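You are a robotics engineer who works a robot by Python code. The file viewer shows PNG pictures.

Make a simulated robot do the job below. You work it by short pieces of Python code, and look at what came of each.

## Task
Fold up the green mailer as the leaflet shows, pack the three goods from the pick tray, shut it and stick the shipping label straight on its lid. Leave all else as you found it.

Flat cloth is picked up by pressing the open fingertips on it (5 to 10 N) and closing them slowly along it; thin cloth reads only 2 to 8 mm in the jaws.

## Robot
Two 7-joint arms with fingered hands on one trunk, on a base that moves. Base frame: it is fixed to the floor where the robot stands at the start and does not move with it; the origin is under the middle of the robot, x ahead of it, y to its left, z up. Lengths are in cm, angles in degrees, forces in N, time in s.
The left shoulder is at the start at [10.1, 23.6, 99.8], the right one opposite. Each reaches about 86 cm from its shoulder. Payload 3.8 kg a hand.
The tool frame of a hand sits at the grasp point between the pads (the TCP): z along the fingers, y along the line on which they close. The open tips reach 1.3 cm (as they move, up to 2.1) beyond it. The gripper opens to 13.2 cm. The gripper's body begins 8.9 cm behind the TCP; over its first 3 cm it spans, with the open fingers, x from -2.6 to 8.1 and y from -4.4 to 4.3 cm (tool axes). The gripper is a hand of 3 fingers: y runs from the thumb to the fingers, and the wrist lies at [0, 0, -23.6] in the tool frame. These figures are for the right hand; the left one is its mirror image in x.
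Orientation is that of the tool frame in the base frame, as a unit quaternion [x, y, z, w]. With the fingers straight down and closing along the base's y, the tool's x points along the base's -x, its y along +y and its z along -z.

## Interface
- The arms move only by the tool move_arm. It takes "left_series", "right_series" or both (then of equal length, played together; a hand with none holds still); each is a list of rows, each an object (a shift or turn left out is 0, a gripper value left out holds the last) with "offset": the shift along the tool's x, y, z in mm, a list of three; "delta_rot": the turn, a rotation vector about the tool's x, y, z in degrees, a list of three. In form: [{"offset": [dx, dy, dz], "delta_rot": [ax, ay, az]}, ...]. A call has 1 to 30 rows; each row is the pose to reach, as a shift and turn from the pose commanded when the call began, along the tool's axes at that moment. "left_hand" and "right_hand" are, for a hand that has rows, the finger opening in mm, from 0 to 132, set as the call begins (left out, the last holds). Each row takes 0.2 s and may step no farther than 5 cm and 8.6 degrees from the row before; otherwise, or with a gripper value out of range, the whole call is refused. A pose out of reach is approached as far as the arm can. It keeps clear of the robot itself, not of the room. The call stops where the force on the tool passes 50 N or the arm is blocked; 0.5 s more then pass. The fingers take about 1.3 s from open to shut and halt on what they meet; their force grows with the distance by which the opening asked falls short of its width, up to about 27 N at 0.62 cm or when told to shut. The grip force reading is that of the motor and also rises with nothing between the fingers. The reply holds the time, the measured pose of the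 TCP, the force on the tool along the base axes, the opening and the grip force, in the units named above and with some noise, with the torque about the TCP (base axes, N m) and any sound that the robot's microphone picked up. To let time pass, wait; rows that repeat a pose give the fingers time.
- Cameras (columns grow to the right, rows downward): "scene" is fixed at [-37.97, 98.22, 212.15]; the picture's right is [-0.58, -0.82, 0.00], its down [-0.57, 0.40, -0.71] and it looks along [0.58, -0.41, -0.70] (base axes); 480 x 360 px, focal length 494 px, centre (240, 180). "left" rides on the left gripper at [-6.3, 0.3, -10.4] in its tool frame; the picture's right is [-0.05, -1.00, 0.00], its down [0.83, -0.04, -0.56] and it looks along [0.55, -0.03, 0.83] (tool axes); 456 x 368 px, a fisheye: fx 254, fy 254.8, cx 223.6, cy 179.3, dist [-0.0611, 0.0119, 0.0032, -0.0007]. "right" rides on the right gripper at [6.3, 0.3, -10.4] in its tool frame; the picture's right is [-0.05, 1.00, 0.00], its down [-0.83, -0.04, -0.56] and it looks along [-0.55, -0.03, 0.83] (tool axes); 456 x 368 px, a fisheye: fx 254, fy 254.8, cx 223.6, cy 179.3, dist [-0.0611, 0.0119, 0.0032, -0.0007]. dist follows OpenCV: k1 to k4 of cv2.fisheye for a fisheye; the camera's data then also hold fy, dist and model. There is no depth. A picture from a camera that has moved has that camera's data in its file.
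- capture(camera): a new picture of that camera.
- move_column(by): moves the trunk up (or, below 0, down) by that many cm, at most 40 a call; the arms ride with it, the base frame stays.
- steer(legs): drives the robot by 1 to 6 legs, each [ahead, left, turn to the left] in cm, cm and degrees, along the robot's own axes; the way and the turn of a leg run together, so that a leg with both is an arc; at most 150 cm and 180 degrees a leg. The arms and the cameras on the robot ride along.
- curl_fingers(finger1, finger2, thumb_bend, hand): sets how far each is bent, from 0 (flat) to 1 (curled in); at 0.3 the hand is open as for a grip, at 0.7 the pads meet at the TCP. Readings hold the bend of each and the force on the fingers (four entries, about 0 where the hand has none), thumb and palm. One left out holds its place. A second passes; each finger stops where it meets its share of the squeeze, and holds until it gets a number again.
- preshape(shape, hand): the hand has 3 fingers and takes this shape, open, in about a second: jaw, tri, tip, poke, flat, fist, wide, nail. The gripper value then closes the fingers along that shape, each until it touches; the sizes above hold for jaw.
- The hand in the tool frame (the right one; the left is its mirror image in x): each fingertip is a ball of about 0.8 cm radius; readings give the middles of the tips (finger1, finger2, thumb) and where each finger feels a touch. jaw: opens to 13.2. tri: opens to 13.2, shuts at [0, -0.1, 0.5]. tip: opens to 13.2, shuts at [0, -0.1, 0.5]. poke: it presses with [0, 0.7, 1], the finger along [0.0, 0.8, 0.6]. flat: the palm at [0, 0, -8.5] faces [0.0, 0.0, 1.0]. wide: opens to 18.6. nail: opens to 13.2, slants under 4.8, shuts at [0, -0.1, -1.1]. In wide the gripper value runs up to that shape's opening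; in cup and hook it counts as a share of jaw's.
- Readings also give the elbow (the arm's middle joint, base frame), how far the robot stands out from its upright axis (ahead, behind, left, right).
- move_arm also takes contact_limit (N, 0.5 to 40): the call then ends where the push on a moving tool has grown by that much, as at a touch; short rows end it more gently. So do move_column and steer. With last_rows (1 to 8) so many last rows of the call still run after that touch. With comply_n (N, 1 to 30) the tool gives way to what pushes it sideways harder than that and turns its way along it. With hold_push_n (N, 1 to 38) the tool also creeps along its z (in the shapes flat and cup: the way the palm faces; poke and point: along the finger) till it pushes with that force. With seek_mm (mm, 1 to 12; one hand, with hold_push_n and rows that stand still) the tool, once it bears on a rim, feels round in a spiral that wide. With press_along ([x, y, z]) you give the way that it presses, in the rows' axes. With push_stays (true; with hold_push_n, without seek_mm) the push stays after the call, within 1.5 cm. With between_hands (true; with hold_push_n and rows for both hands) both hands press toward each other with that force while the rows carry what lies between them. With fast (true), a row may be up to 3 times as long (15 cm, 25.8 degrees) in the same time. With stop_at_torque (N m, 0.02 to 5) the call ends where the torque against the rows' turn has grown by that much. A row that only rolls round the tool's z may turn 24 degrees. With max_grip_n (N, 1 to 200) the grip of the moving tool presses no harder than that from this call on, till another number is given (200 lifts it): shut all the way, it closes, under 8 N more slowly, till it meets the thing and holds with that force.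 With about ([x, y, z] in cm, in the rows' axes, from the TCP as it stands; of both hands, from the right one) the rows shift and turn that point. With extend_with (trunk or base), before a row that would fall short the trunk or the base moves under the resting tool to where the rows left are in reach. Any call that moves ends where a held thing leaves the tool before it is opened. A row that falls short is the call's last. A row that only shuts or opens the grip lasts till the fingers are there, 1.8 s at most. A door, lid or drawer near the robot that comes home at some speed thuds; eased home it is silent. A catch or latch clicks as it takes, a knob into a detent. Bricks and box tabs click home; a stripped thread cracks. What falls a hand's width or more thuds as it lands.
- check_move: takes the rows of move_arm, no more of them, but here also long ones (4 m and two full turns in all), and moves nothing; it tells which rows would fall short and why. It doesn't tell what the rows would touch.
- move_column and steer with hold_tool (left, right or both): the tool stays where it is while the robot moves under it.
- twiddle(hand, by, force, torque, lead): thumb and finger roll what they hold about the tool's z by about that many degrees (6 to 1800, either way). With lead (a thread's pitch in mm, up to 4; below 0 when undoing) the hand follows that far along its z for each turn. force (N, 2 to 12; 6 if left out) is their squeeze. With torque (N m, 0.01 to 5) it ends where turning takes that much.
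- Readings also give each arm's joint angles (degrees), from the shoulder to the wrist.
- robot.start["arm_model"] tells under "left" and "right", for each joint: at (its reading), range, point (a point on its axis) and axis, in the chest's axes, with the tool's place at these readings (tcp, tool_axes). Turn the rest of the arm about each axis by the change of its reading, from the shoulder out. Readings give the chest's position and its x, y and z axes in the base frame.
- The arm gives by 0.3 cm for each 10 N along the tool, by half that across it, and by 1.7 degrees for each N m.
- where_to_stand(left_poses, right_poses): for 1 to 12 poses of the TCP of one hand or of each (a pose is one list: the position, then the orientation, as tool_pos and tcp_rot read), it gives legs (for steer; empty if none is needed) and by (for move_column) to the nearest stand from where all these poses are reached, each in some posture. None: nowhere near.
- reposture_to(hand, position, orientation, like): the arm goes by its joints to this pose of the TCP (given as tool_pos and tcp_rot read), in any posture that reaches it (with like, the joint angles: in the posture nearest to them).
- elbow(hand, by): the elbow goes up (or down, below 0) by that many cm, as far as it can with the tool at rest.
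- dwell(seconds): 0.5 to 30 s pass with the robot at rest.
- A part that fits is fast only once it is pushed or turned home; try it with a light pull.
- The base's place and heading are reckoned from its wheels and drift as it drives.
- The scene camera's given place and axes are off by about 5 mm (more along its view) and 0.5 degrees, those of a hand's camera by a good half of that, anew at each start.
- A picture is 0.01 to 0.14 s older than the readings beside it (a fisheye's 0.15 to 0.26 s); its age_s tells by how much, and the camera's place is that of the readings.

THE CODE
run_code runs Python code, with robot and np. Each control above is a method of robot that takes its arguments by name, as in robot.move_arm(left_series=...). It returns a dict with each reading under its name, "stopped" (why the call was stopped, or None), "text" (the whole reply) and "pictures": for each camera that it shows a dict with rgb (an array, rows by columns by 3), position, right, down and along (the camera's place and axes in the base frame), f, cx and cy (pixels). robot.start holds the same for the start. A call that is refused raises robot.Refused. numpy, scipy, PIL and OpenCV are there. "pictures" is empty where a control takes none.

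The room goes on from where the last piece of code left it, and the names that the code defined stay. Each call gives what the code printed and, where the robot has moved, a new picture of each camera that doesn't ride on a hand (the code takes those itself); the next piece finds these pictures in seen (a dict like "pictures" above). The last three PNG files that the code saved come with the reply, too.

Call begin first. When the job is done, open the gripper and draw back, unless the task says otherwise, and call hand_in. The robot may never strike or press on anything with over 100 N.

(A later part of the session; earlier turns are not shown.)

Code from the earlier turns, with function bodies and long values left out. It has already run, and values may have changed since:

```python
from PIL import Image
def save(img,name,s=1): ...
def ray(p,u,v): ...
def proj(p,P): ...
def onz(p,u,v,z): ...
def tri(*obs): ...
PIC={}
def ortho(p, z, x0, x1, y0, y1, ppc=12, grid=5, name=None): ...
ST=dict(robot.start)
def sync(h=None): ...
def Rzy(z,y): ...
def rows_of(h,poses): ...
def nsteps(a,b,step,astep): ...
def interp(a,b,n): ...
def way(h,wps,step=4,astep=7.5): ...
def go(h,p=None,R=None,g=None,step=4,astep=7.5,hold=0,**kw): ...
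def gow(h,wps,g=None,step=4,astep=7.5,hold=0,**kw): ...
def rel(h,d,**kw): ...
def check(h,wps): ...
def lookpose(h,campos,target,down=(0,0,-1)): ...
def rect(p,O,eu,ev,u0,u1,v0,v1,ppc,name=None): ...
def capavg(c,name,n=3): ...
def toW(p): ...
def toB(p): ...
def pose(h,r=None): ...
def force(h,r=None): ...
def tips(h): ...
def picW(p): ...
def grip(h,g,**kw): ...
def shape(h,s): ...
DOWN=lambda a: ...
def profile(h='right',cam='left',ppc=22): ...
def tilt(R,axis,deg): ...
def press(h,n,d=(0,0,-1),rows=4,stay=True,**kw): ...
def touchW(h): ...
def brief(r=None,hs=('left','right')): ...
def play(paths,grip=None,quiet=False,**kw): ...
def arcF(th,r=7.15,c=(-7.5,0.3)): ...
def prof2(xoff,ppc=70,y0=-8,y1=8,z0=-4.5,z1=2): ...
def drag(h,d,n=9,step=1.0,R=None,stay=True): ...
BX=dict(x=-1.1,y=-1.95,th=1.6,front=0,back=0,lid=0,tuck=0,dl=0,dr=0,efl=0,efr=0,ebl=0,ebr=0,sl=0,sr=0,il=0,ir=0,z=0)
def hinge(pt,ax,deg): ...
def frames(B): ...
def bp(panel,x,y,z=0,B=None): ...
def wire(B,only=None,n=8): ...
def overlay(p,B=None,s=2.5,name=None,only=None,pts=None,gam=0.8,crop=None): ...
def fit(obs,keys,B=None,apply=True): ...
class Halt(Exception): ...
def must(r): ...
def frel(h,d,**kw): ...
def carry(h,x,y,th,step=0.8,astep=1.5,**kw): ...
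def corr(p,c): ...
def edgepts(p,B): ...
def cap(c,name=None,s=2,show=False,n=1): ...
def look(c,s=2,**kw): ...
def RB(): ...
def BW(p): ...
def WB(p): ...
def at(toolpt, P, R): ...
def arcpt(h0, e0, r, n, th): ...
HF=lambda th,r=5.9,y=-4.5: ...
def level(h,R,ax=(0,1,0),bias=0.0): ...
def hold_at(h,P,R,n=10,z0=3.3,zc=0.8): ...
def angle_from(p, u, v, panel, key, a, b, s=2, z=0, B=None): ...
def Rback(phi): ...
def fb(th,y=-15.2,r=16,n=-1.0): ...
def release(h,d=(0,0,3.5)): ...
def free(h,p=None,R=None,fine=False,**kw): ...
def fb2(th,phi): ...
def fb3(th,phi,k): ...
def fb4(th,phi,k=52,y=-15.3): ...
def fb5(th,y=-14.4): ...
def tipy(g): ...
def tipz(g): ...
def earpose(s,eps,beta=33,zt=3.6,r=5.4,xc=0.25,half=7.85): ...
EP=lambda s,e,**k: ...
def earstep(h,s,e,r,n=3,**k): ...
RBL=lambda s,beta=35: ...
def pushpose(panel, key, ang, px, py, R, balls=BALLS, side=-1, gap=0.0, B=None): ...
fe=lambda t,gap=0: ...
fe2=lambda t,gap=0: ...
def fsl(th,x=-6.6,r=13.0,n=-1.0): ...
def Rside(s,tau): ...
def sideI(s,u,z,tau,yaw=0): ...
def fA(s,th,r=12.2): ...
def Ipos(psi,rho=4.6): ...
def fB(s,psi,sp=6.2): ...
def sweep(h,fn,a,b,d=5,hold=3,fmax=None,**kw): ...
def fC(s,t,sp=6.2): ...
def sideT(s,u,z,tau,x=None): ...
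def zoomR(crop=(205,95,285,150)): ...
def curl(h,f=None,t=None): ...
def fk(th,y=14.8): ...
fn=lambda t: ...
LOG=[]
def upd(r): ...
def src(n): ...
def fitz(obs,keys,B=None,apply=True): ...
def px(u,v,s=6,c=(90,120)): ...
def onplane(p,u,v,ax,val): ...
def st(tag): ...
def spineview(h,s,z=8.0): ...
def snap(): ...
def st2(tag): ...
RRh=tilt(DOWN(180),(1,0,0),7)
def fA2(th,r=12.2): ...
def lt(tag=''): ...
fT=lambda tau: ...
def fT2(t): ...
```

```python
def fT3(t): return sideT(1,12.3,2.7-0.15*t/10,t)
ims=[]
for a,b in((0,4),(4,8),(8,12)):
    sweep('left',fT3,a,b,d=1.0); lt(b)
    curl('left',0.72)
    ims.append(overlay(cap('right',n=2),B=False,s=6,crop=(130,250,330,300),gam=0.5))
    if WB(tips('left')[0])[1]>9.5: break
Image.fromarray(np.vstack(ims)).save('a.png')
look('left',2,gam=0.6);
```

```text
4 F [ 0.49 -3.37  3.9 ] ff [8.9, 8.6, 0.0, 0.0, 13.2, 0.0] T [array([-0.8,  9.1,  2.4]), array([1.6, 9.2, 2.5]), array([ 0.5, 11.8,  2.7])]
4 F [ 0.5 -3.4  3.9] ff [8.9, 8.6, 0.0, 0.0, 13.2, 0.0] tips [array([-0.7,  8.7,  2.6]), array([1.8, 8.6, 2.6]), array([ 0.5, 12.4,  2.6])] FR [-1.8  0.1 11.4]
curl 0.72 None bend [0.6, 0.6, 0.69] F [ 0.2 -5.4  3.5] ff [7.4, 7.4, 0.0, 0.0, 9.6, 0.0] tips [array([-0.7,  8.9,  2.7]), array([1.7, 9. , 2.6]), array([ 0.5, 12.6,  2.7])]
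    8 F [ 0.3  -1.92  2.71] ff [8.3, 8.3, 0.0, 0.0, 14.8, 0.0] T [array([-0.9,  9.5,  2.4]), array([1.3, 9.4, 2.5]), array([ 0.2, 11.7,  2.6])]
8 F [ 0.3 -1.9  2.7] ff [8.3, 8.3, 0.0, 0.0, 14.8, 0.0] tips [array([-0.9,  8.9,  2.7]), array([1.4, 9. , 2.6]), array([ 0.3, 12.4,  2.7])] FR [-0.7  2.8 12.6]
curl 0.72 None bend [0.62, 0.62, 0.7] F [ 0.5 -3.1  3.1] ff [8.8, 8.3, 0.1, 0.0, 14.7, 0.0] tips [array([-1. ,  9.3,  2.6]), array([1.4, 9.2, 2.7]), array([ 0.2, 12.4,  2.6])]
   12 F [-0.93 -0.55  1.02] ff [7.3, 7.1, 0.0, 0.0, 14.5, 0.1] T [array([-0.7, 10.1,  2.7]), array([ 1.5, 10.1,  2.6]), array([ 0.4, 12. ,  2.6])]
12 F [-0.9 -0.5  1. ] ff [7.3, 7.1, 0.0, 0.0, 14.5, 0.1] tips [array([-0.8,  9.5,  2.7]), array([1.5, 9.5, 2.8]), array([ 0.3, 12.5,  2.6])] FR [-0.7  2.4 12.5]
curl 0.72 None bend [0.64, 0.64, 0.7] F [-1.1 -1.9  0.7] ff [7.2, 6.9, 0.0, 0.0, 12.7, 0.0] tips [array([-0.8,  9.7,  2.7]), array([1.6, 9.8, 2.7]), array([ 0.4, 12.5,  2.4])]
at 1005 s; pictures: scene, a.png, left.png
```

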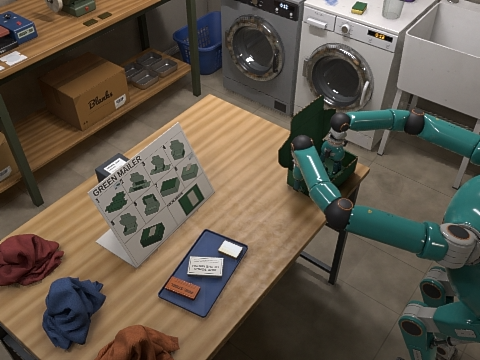

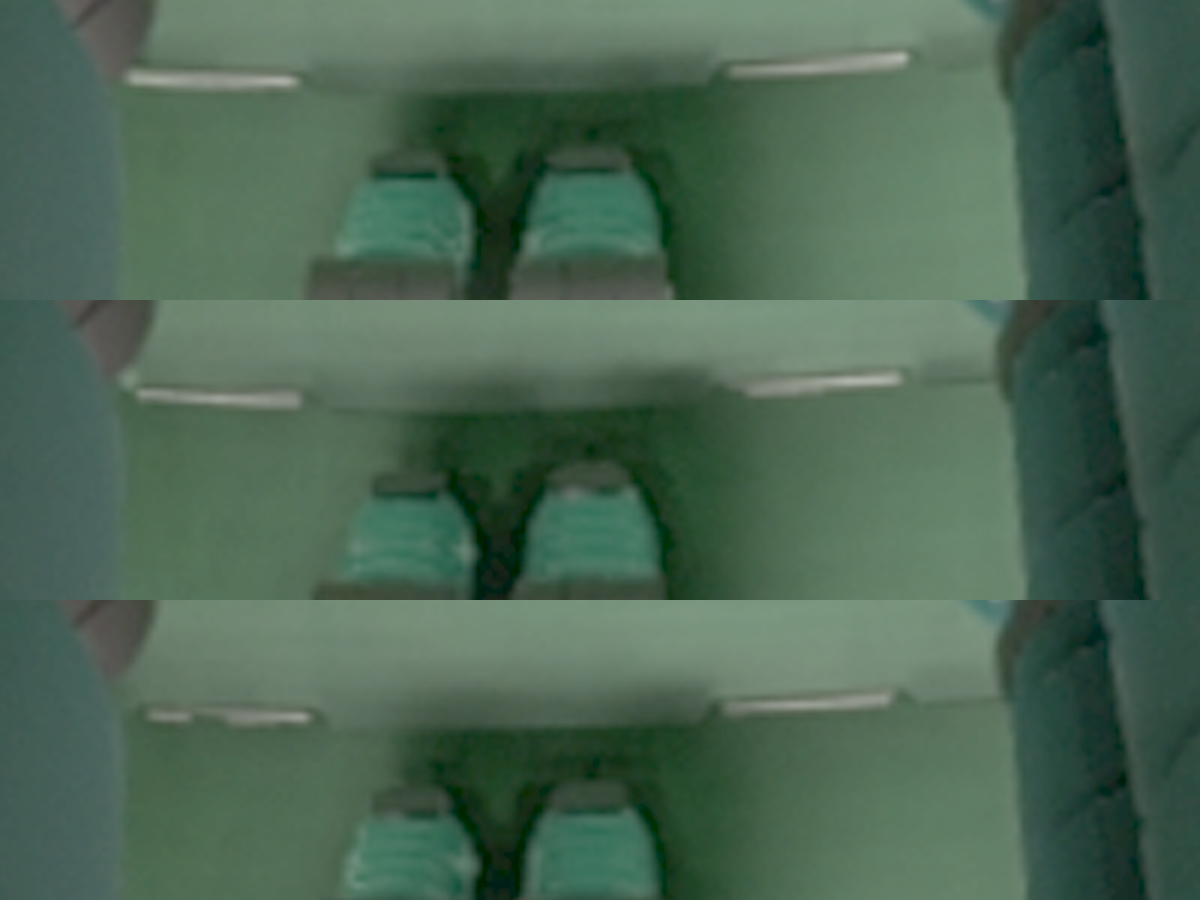

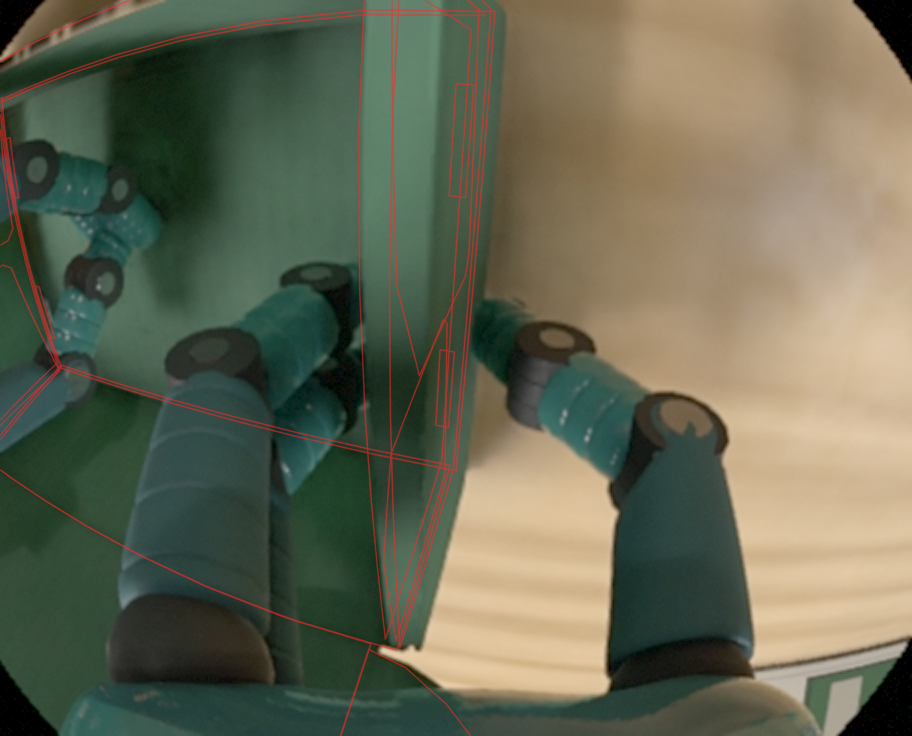

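```python
ims=[]
nlog=len(LOG)
for a,b in((12,14),(14,16),(16,18)):
    sweep('left',fT3,a,b,d=1.0); lt(b)
    curl('left',0.78)
    ims.append(overlay(cap('right',n=2),B=False,s=6,crop=(130,250,330,300),gam=0.5))
    t=tips('left'); print('sep',np.linalg.norm((t[0]+t[1])/2-t[2]))
    if any('click' in str(l) for l in LOG[nlog:]): break
Image.fromarray(np.vstack(ims)).save('a.png')
look('left',2,gam=0.6);
```

```text
14 F [ 0.08 -0.85  0.15] ff [6.7, 6.5, 0.1, 0.0, 12.6, 0.0] T [array([-0.8, 10.5,  2.6]), array([ 1.4, 10.6,  2.7]), array([ 0.4, 11.9,  2.5])]
14 F [ 0.1 -0.8  0.1] ff [6.7, 6.5, 0.1, 0.0, 12.6, 0.0] tips [array([-0.9,  9.9,  2.7]), array([1.5, 9.9, 2.8]), array([ 0.3, 12.5,  2.5])] FR [-0.7  2.5 12.7]
curl 0.78 None bend [0.67, 0.67, 0.7] F [ 0.2 -0.   0.1] ff [4.5, 4.6, 0.1, 0.0, 9.8, 0.0] tips [array([-0.9, 10.4,  2.8]), array([ 1.6, 10.4,  2.8]), array([ 0.4, 12.5,  2.5])]
sep 2.145623452519104
   16 F [ 0.52 -1.16  0.03] ff [7.4, 7.9, 0.1, 0.0, 14.9, 0.1] T [array([-0.9, 11.1,  2.9]), array([ 1.4, 11.1,  2.9]), array([ 0.4, 11.9,  2.4])]
16 F [ 0.5 -1.2  0. ] ff [7.4, 7.9, 0.1, 0.0, 14.9, 0.1] tips [array([-0.9, 10.4,  2.8]), array([ 1.5, 10.4,  2.8]), array([ 0.3, 12.5,  2.4])] FR [-2.1  1.4 11.8]
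curl 0.78 None bend [0.68, 0.68, 0.7] F [ 0.3 -1.3  0. ] ff [8.3, 8.8, 0.0, 0.0, 16.4, 0.0] tips [array([-0.8, 10.2,  2.8]), array([ 1.5, 10.4,  2.9]), array([ 0.4, 12.4,  2.4])]
sep 2.0960140743802276
   18 F [-0.17 -1.21  0.23] ff [8.7, 9.2, 0.1, 0.1, 16.2, 0.0] T [array([-0.8, 10.8,  2.8]), array([ 1.4, 10.8,  2.8]), array([ 0.3, 11.8,  2.2])]
18 F [-0.2 -1.2  0.2] ff [8.7, 9.2, 0.1, 0.1, 16.2, 0.0] tips [array([-0.8, 10.3,  2.7]), array([ 1.5, 10.3,  2.8]), array([ 0.4, 12.4,  2.2])] FR [-2.6  1.5 11.5]
curl 0.78 None bend [0.69, 0.69, 0.69] F [-0.2 -3.  -0.1] ff [8.9, 8.8, 0.0, 0.0, 15.1, 0.0] tips [array([-0.8, 10.4,  2.9]), array([ 1.6, 10.4,  3. ]), array([ 0.4, 12.4,  2.4])]
sep 2.062825731854244
at 1013 s; pictures: scene, a.png, left.png
```

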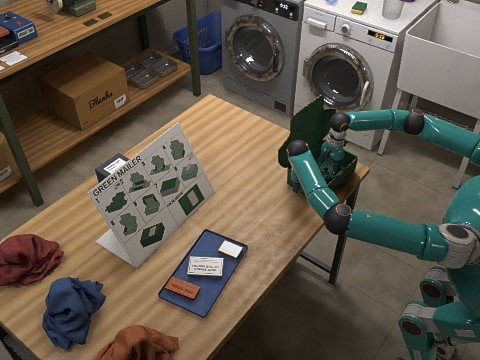

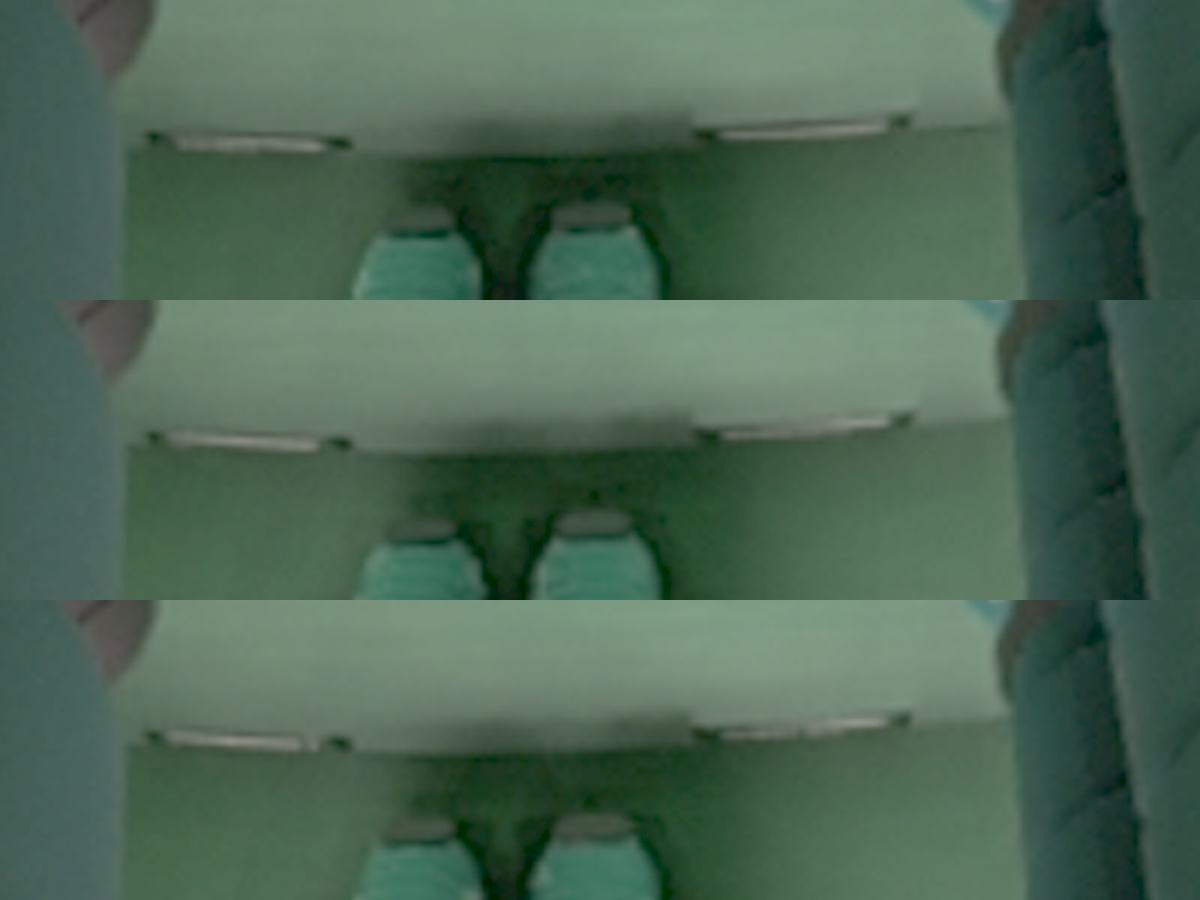

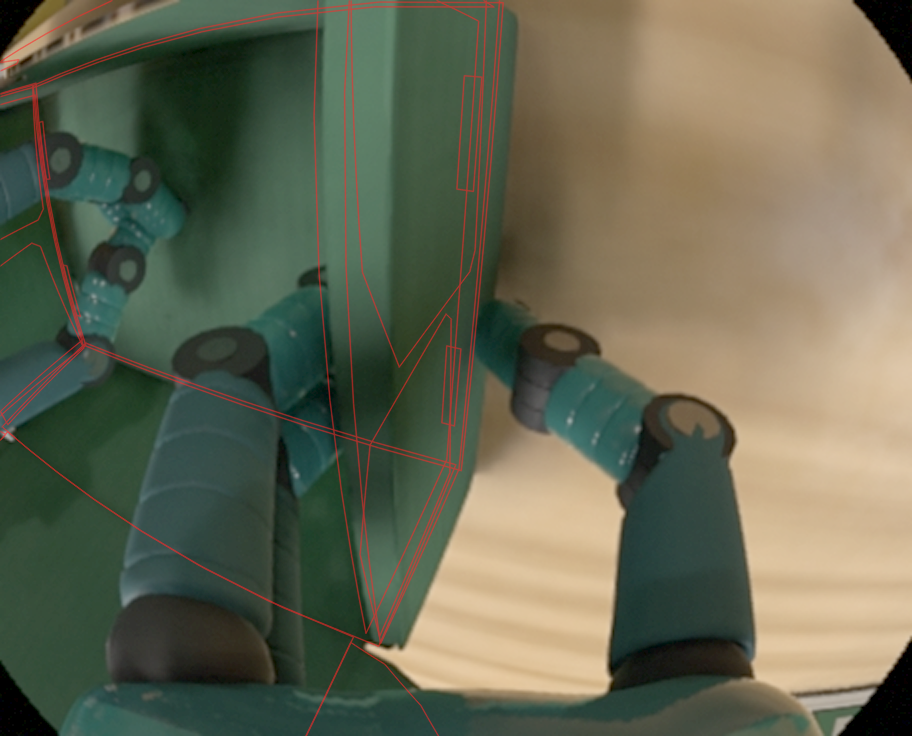

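```python
ims=[]
nlog=len(LOG)
for a,b in((18,12),(12,6),(6,0)):
    sweep('left',fT3,a,b,d=1.0); lt(b)
    ims.append(overlay(cap('right',n=2),B=False,s=6,crop=(130,250,330,300),gam=0.5))
    if any('click' in str(l) for l in LOG[nlog:]): break
Image.fromarray(np.vstack(ims)).save('a.png')
look('left',2,gam=0.6);
```

```text
12 F [ 1.26 -2.45 -0.08] ff [7.6, 7.7, 0.0, 0.0, 12.9, 0.0] T [array([-0.9, 11. ,  2.9]), array([ 1.4, 11. ,  2.9]), array([ 0.3, 12. ,  2.5])]
12 F [ 1.3 -2.4 -0.1] ff [7.6, 7.7, 0.0, 0.0, 12.9, 0.0] tips [array([-0.9, 10.5,  2.9]), array([ 1.5, 10.6,  2.9]), array([ 0.3, 12.5,  2.5])] FR [-2.3  1.8 12.1]
    6 F [ 0.61 -2.25  0.38] ff [7.5, 7.4, 0.1, 0.0, 12.5, 0.0] T [array([-0.7, 10.8,  2.8]), array([ 1.4, 10.8,  2.8]), array([ 0.5, 11.7,  2.5])]
6 F [ 0.6 -2.2  0.4] ff [7.5, 7.4, 0.1, 0.0, 12.5, 0.0] tips [array([-0.8, 10.2,  2.7]), array([ 1.6, 10.3,  2.7]), array([ 0.4, 12.3,  2.5])] FR [-2.5  1.4 12.2]
    0 F [ 0.13 -3.93  0.21] ff [7.7, 7.7, 0.1, 0.1, 12.0, 0.0] T [array([-0.7, 10.8,  2.7]), array([ 1.6, 10.8,  2.7]), array([ 0.4, 11.7,  2.6])]
0 F [ 0.1 -3.9  0.2] ff [7.7, 7.7, 0.1, 0.1, 12.0, 0.0] tips [array([-0.7, 10.3,  2.7]), array([ 1.7, 10.3,  2.7]), array([ 0.4, 12.3,  2.6])] FR [-1.9  1.7 11.8]
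at 1019 s; pictures: scene, a.png, left.png
```

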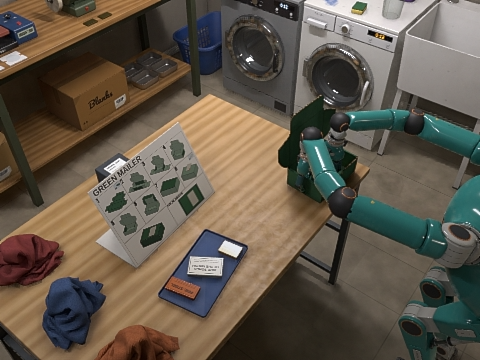

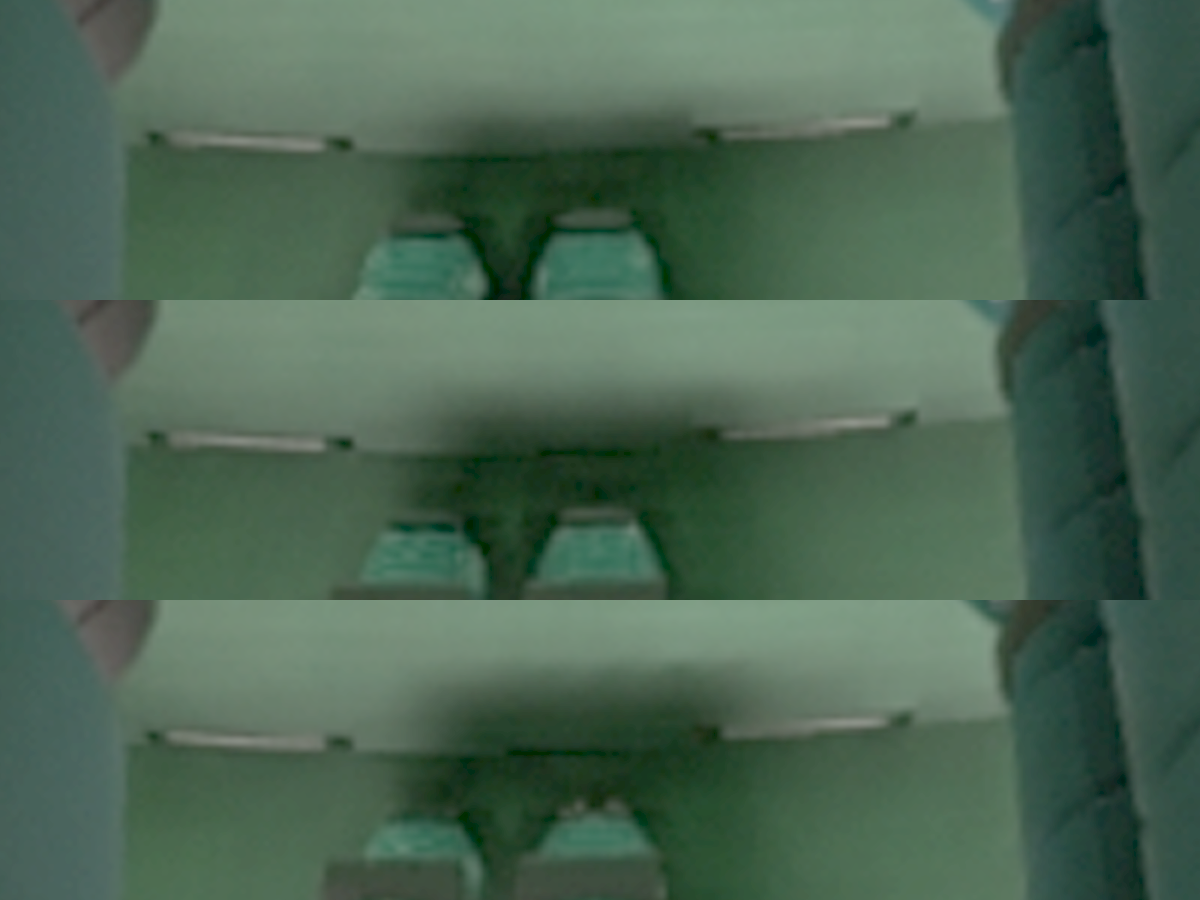

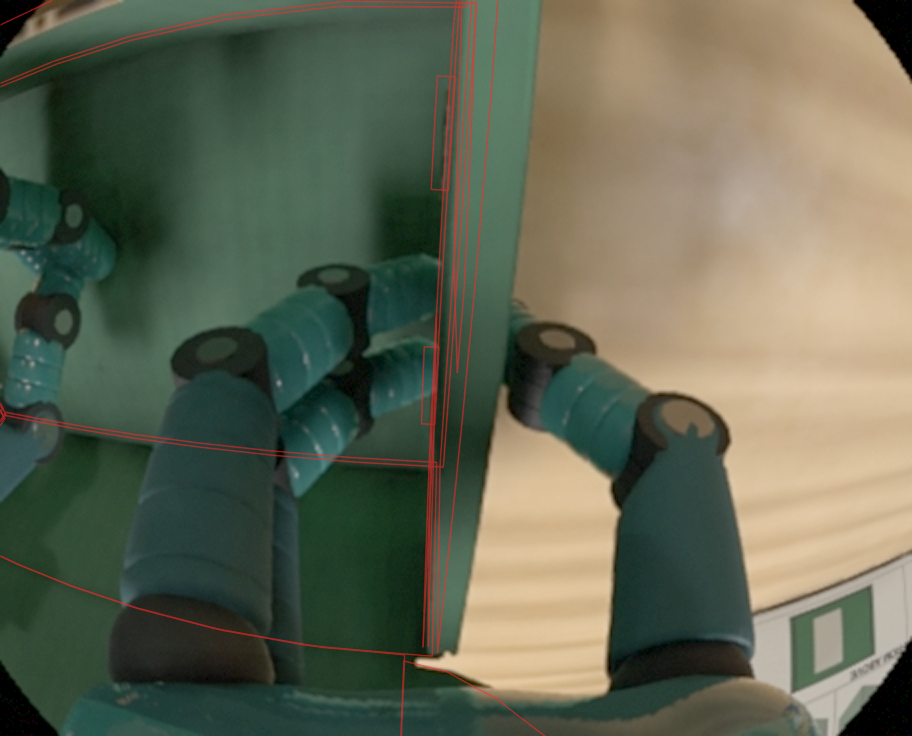

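```python
ims=[]
nlog=len(LOG)
for b in (0.68,0.665,0.65,0.62,0.57):
    curl('left',b)
    ims.append(overlay(cap('right',n=2),B=False,s=6,crop=(130,258,330,292),gam=0.5))
Image.fromarray(np.vstack(ims)).save('a.png')
look('left',2,gam=0.6);
```

```text
>> ['heard: click, click']
curl 0.68 None bend [0.68, 0.68, 0.69] F [ 0.9  0.6 -0.4] ff [2.2, 2.4, 0.1, 0.0, 1.9, 0.1] tips [array([-0.8, 10.2,  2.7]), array([ 1.6, 10.3,  2.5]), array([ 0.3, 12.4,  2.8])]
  *** heard: click, click
curl 0.665 None bend [0.63, 0.62, 0.7] F [0.9 1.6 0. ] ff [1.8, 0.0, 0.0, 0.0, 10.1, 0.0] tips [array([-0.8,  9.8,  2.7]), array([1.5, 9.6, 2.7]), array([ 0.4, 12.1,  2.7])]
curl 0.65 None bend [0.65, 0.65, 0.7] F [0.4 1.  0.1] ff [0.0, 0.4, 0.0, 0.0, 2.2, 0.0] tips [array([-0.9,  9.7,  2.6]), array([1.5, 9.8, 2.6]), array([ 0.2, 12.3,  2.7])]
curl 0.62 None bend [0.62, 0.62, 0.7] F [0.1 1.9 1. ] ff [0.0, 0.0, 0.1, 0.0, 2.6, 0.0] tips [array([-1. ,  9.3,  2.6]), array([1.4, 9.3, 2.6]), array([ 0.3, 12.2,  2.6])]
   >> ['heard: click, click']
curl 0.57 None bend [0.56, 0.56, 0.69] F [ 0.   1.6 -0.2] ff [0.1, 0.1, 0.0, 0.0, 0.9, 0.1] tips [array([-0.8,  8.4,  2.6]), array([1.5, 8.4, 2.7]), array([ 0.3, 12.4,  2.9])]
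  *** heard: click, click
at 1025 s; pictures: scene, a.png, left.png
```

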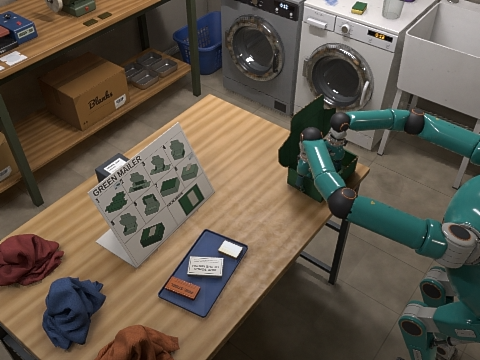

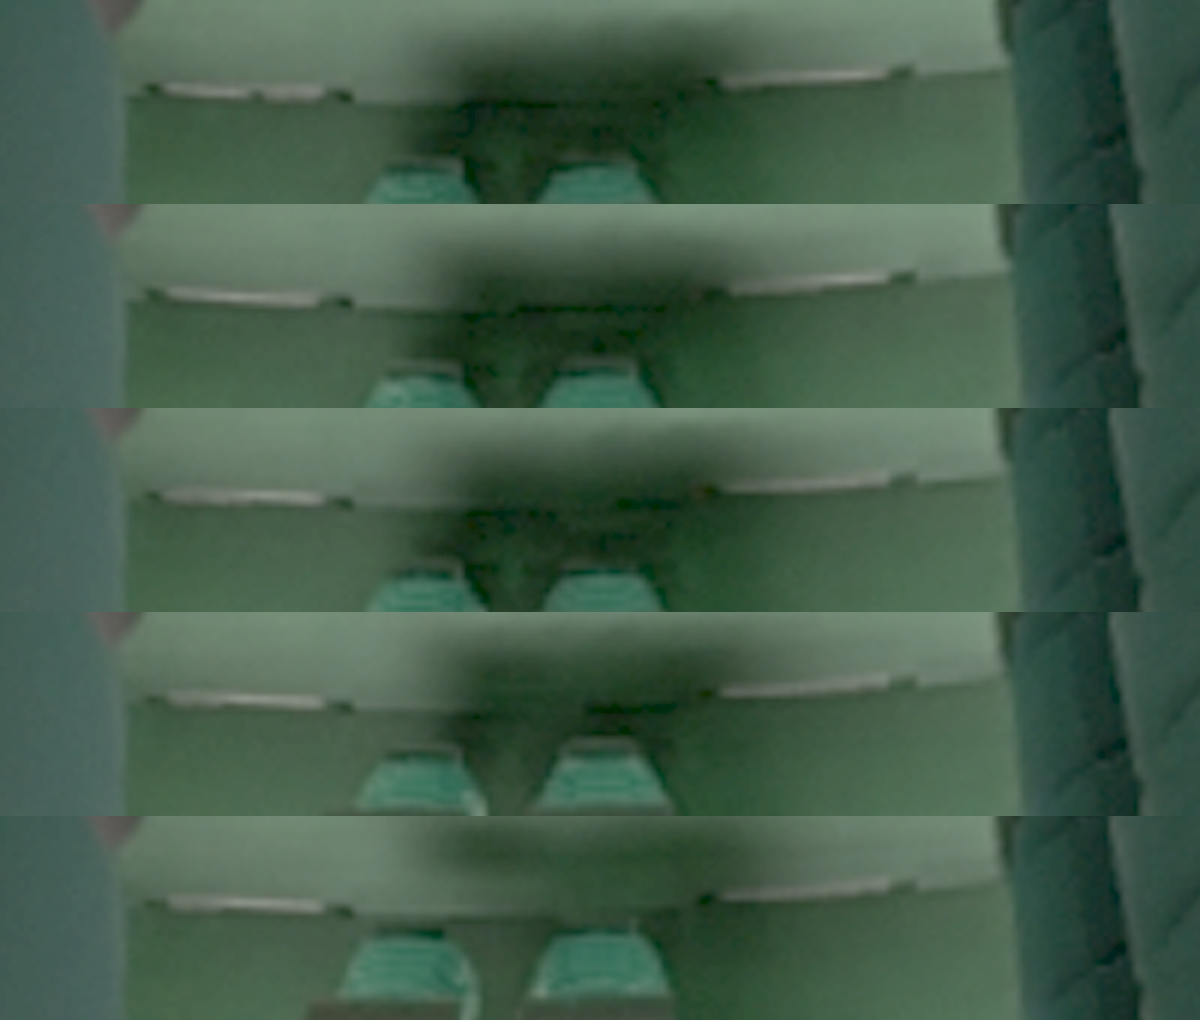

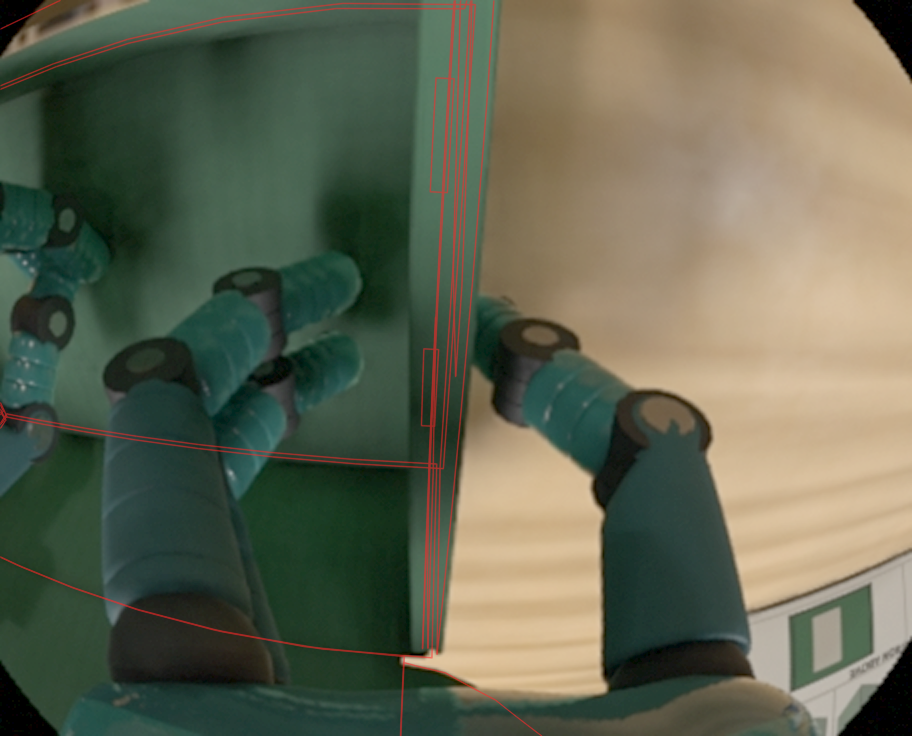

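```python
ims=[]
curl('left',0.52,0.62)
ims.append(overlay(cap('right',n=3),B=False,s=6,crop=(130,258,330,292),gam=0.5))
sync('left')
free('left',*sideT(1,12.3,14,0),step=2)
ims.append(overlay(cap('right',n=3),B=False,s=6,crop=(130,258,330,292),gam=0.5))
Image.fromarray(np.vstack(ims)).save('a.png')
look('left',2,gam=0.6); look('right',2,gam=0.6);
```

```text
curl 0.52 0.62 bend [0.53, 0.52, 0.62] F [0.1 0.2 0.2] ff [0.0, 0.0, 0.0, 0.0, 0.0, 0.0] tips [array([-0.8,  7.7,  2.6]), array([1.5, 7.6, 2.6]), array([ 0.4, 13.6,  2.8])]
at 1028 s; pictures: scene, a.png, left.png, right.png
```

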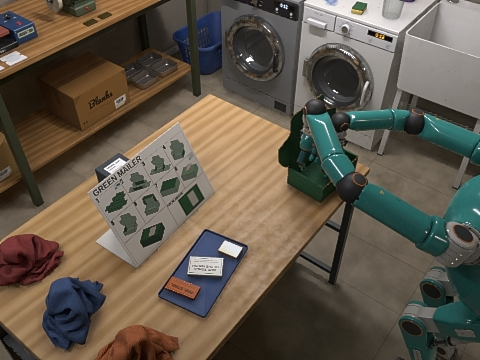

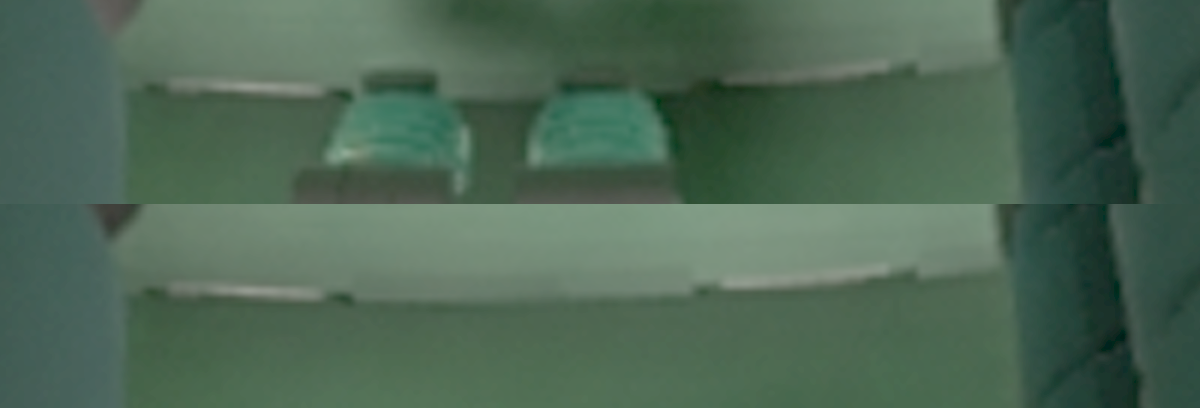

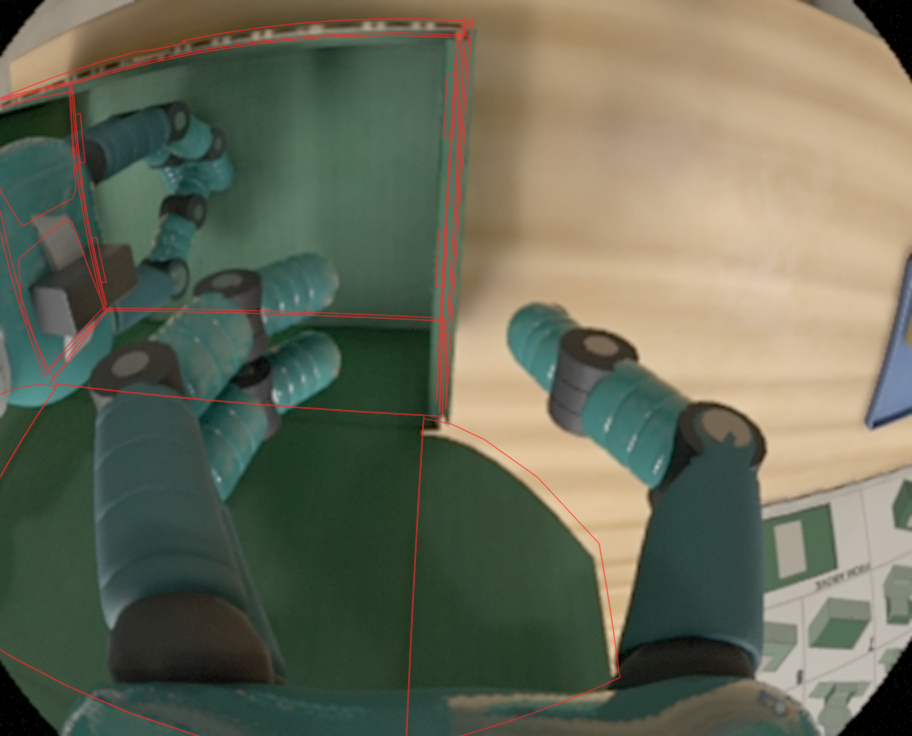

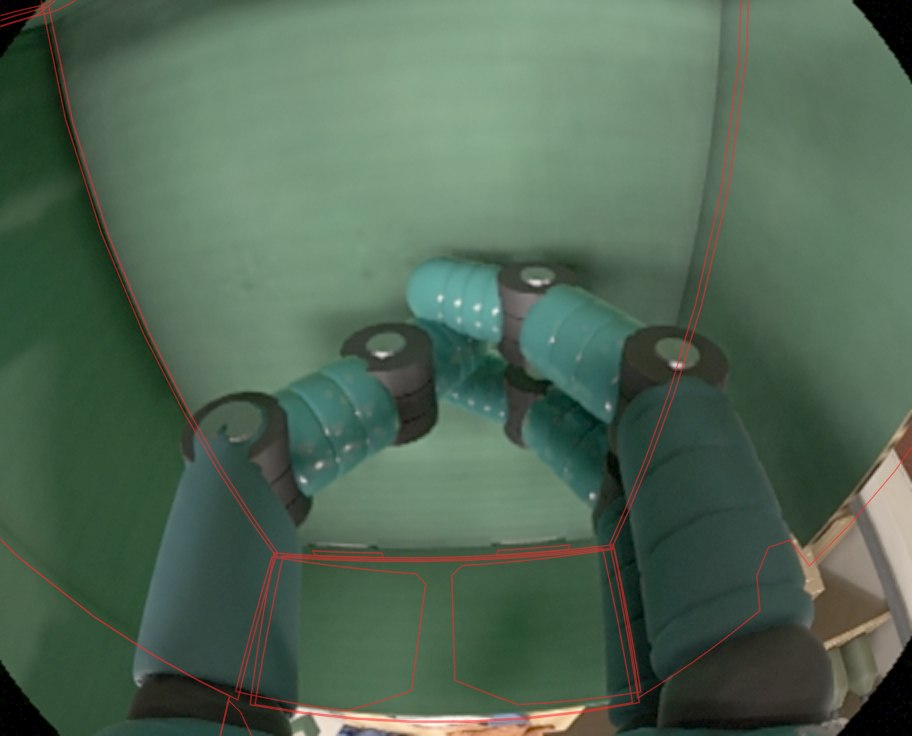

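```python
r=release('right',(0,0,3.0))
free('right',*at((0,0,0),(-3,-3,16),RRh))
free('right',*at((0,0,0),(-19,-14,24),tilt(DOWN(150),(0,1,0),-25)),g=80)
free('left',*at((0,0,0),(-19,22,24),tilt(DOWN(230),(0,1,0),-25)),g=80)
r=upd(robot.steer(legs=[[10,8,0]])); sync(); brief(r)
print(r['robot x, y, heading'],r['stands out'])
BX.update(sl=90,sr=90,il=180,ir=180)
look('left',2,gam=0.6); look('right',2,gam=0.6);
```

```text
L p [-14.37  18.07  23.9 ] z [ 0.42 -0.03 -0.91] y [-0.63 -0.72 -0.27] F [-0.5  0.  -0.1] w 7.78 ff [0.0, 0.0, 0.0, 0.1] T None
R p [-16.94 -17.57  24.09] z [ 0.42 -0.04 -0.91] y [-0.74  0.56 -0.37] F [0.1 0.2 0.2] w 7.91 ff [0.1, 0.1, 0.1, 0.1] T None
[3.18, -17.32, 16.5] [50.4, 29.1, 57.2, 44.1]
at 1036 s; pictures: scene, left.png, right.png
```

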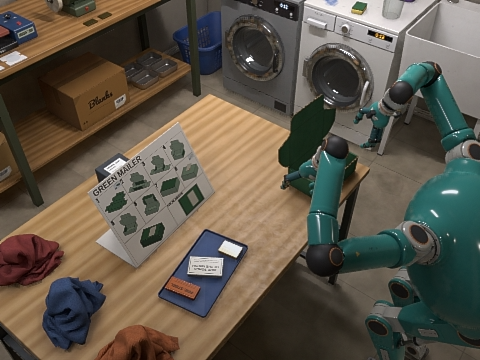

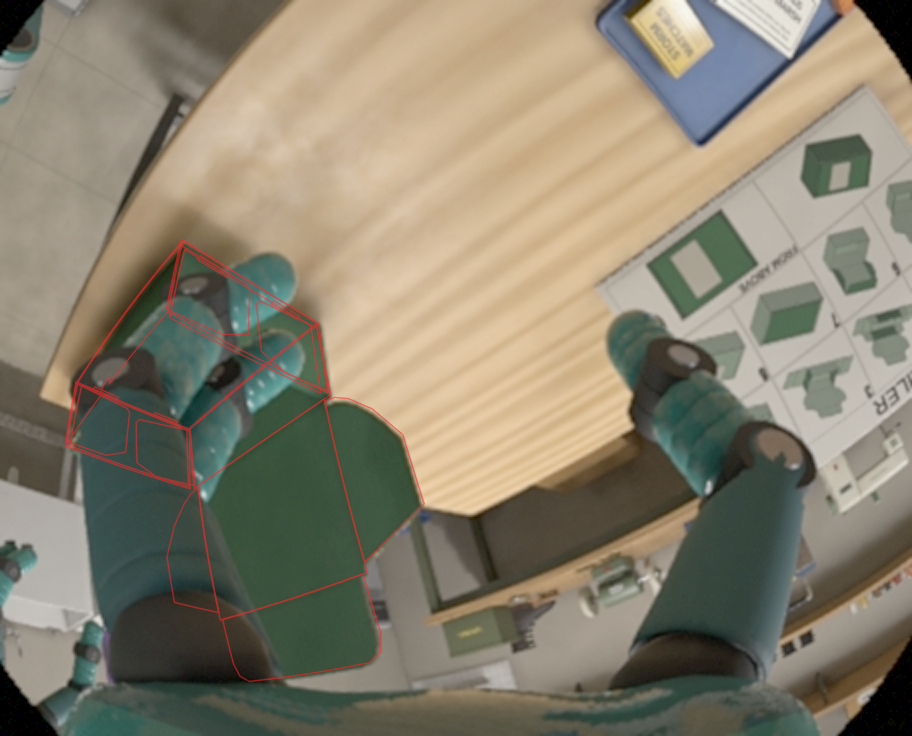

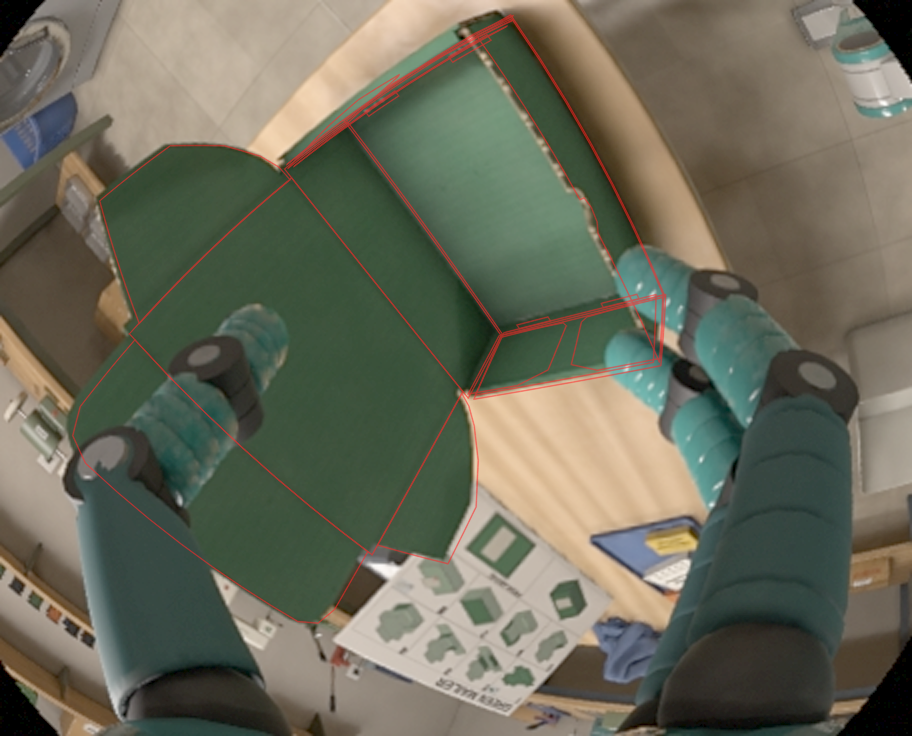

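```python
RT=tilt(DOWN(270),(0,1,0),-28)
print(RT.as_matrix().round(2))
t1=(np.array([2,38,17.]),RT); t2=(np.array([0,52,17.]),RT)
check('left',[t1,t2])
free('left',*t1,g=125,fine=True); pA=cap('left','trayA',n=3); save(pA['rgb'],'a.png',2)
free('left',*t2,fine=True); pB=cap('left','trayB',n=3); save(pB['rgb'],'b.png',2)
print(pA['position'],pB['position'])
```

```text
[[ 0.88 -0.    0.47]
 [-0.   -1.    0.  ]
 [ 0.47 -0.   -0.88]]
every row is in reach
left fingertips at the last pose, as now bent (base frame): [[44.2, 52.9, 95.9], [46.3, 53.4, 97.0], [42.4, 62.4, 96.5]]
[-8.37 37.44 23.1 ] [-10.28  51.7   23.25]
at 1041 s; pictures: scene, a.png, b.png
```

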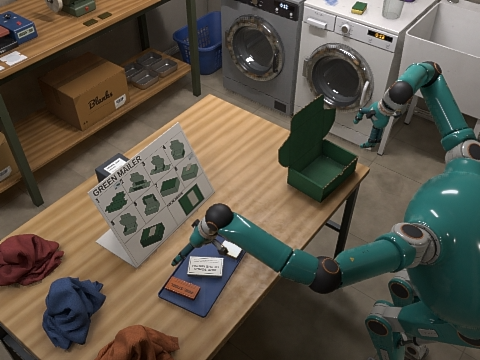

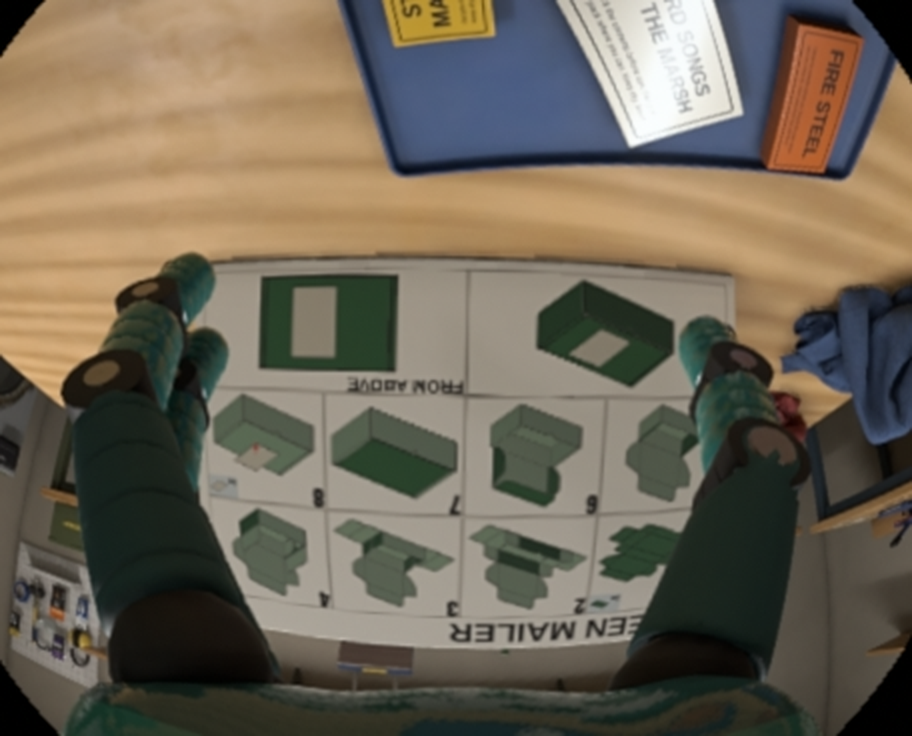

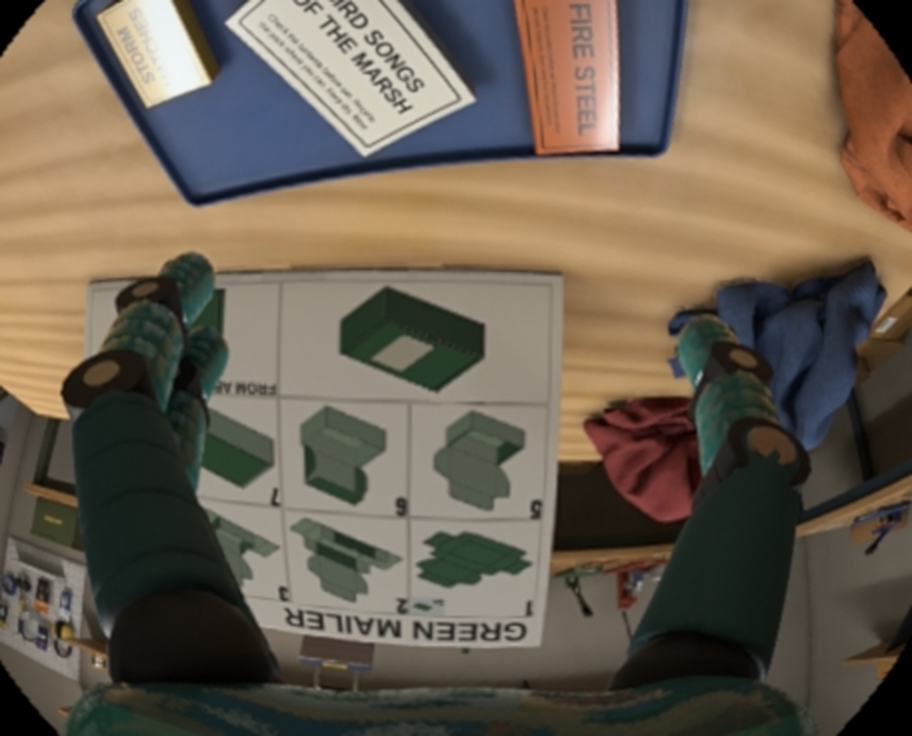

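```python
RT=DOWN(270)
t1=(np.array([-7,52,16.]),RT); t2=(np.array([-7,39,16.]),RT)
check('left',[t1,t2])
free('left',*t1,fine=True); pB=cap('left','trayB',n=3); save(pB['rgb'],'b.png',2)
free('left',*t2,fine=True); pA=cap('left','trayA',n=3); save(pA['rgb'],'a.png',2)
print(pA['position'],pB['position'])
```

```text
every row is in reach
left fingertips at the last pose, as now bent (base frame): [[41.4, 36.1, 95.5], [43.7, 36.7, 95.5], [38.5, 50.1, 95.5]]
[-13.21  38.68  26.32] [-13.23  51.53  26.58]
at 1046 s; pictures: scene, b.png, a.png
```

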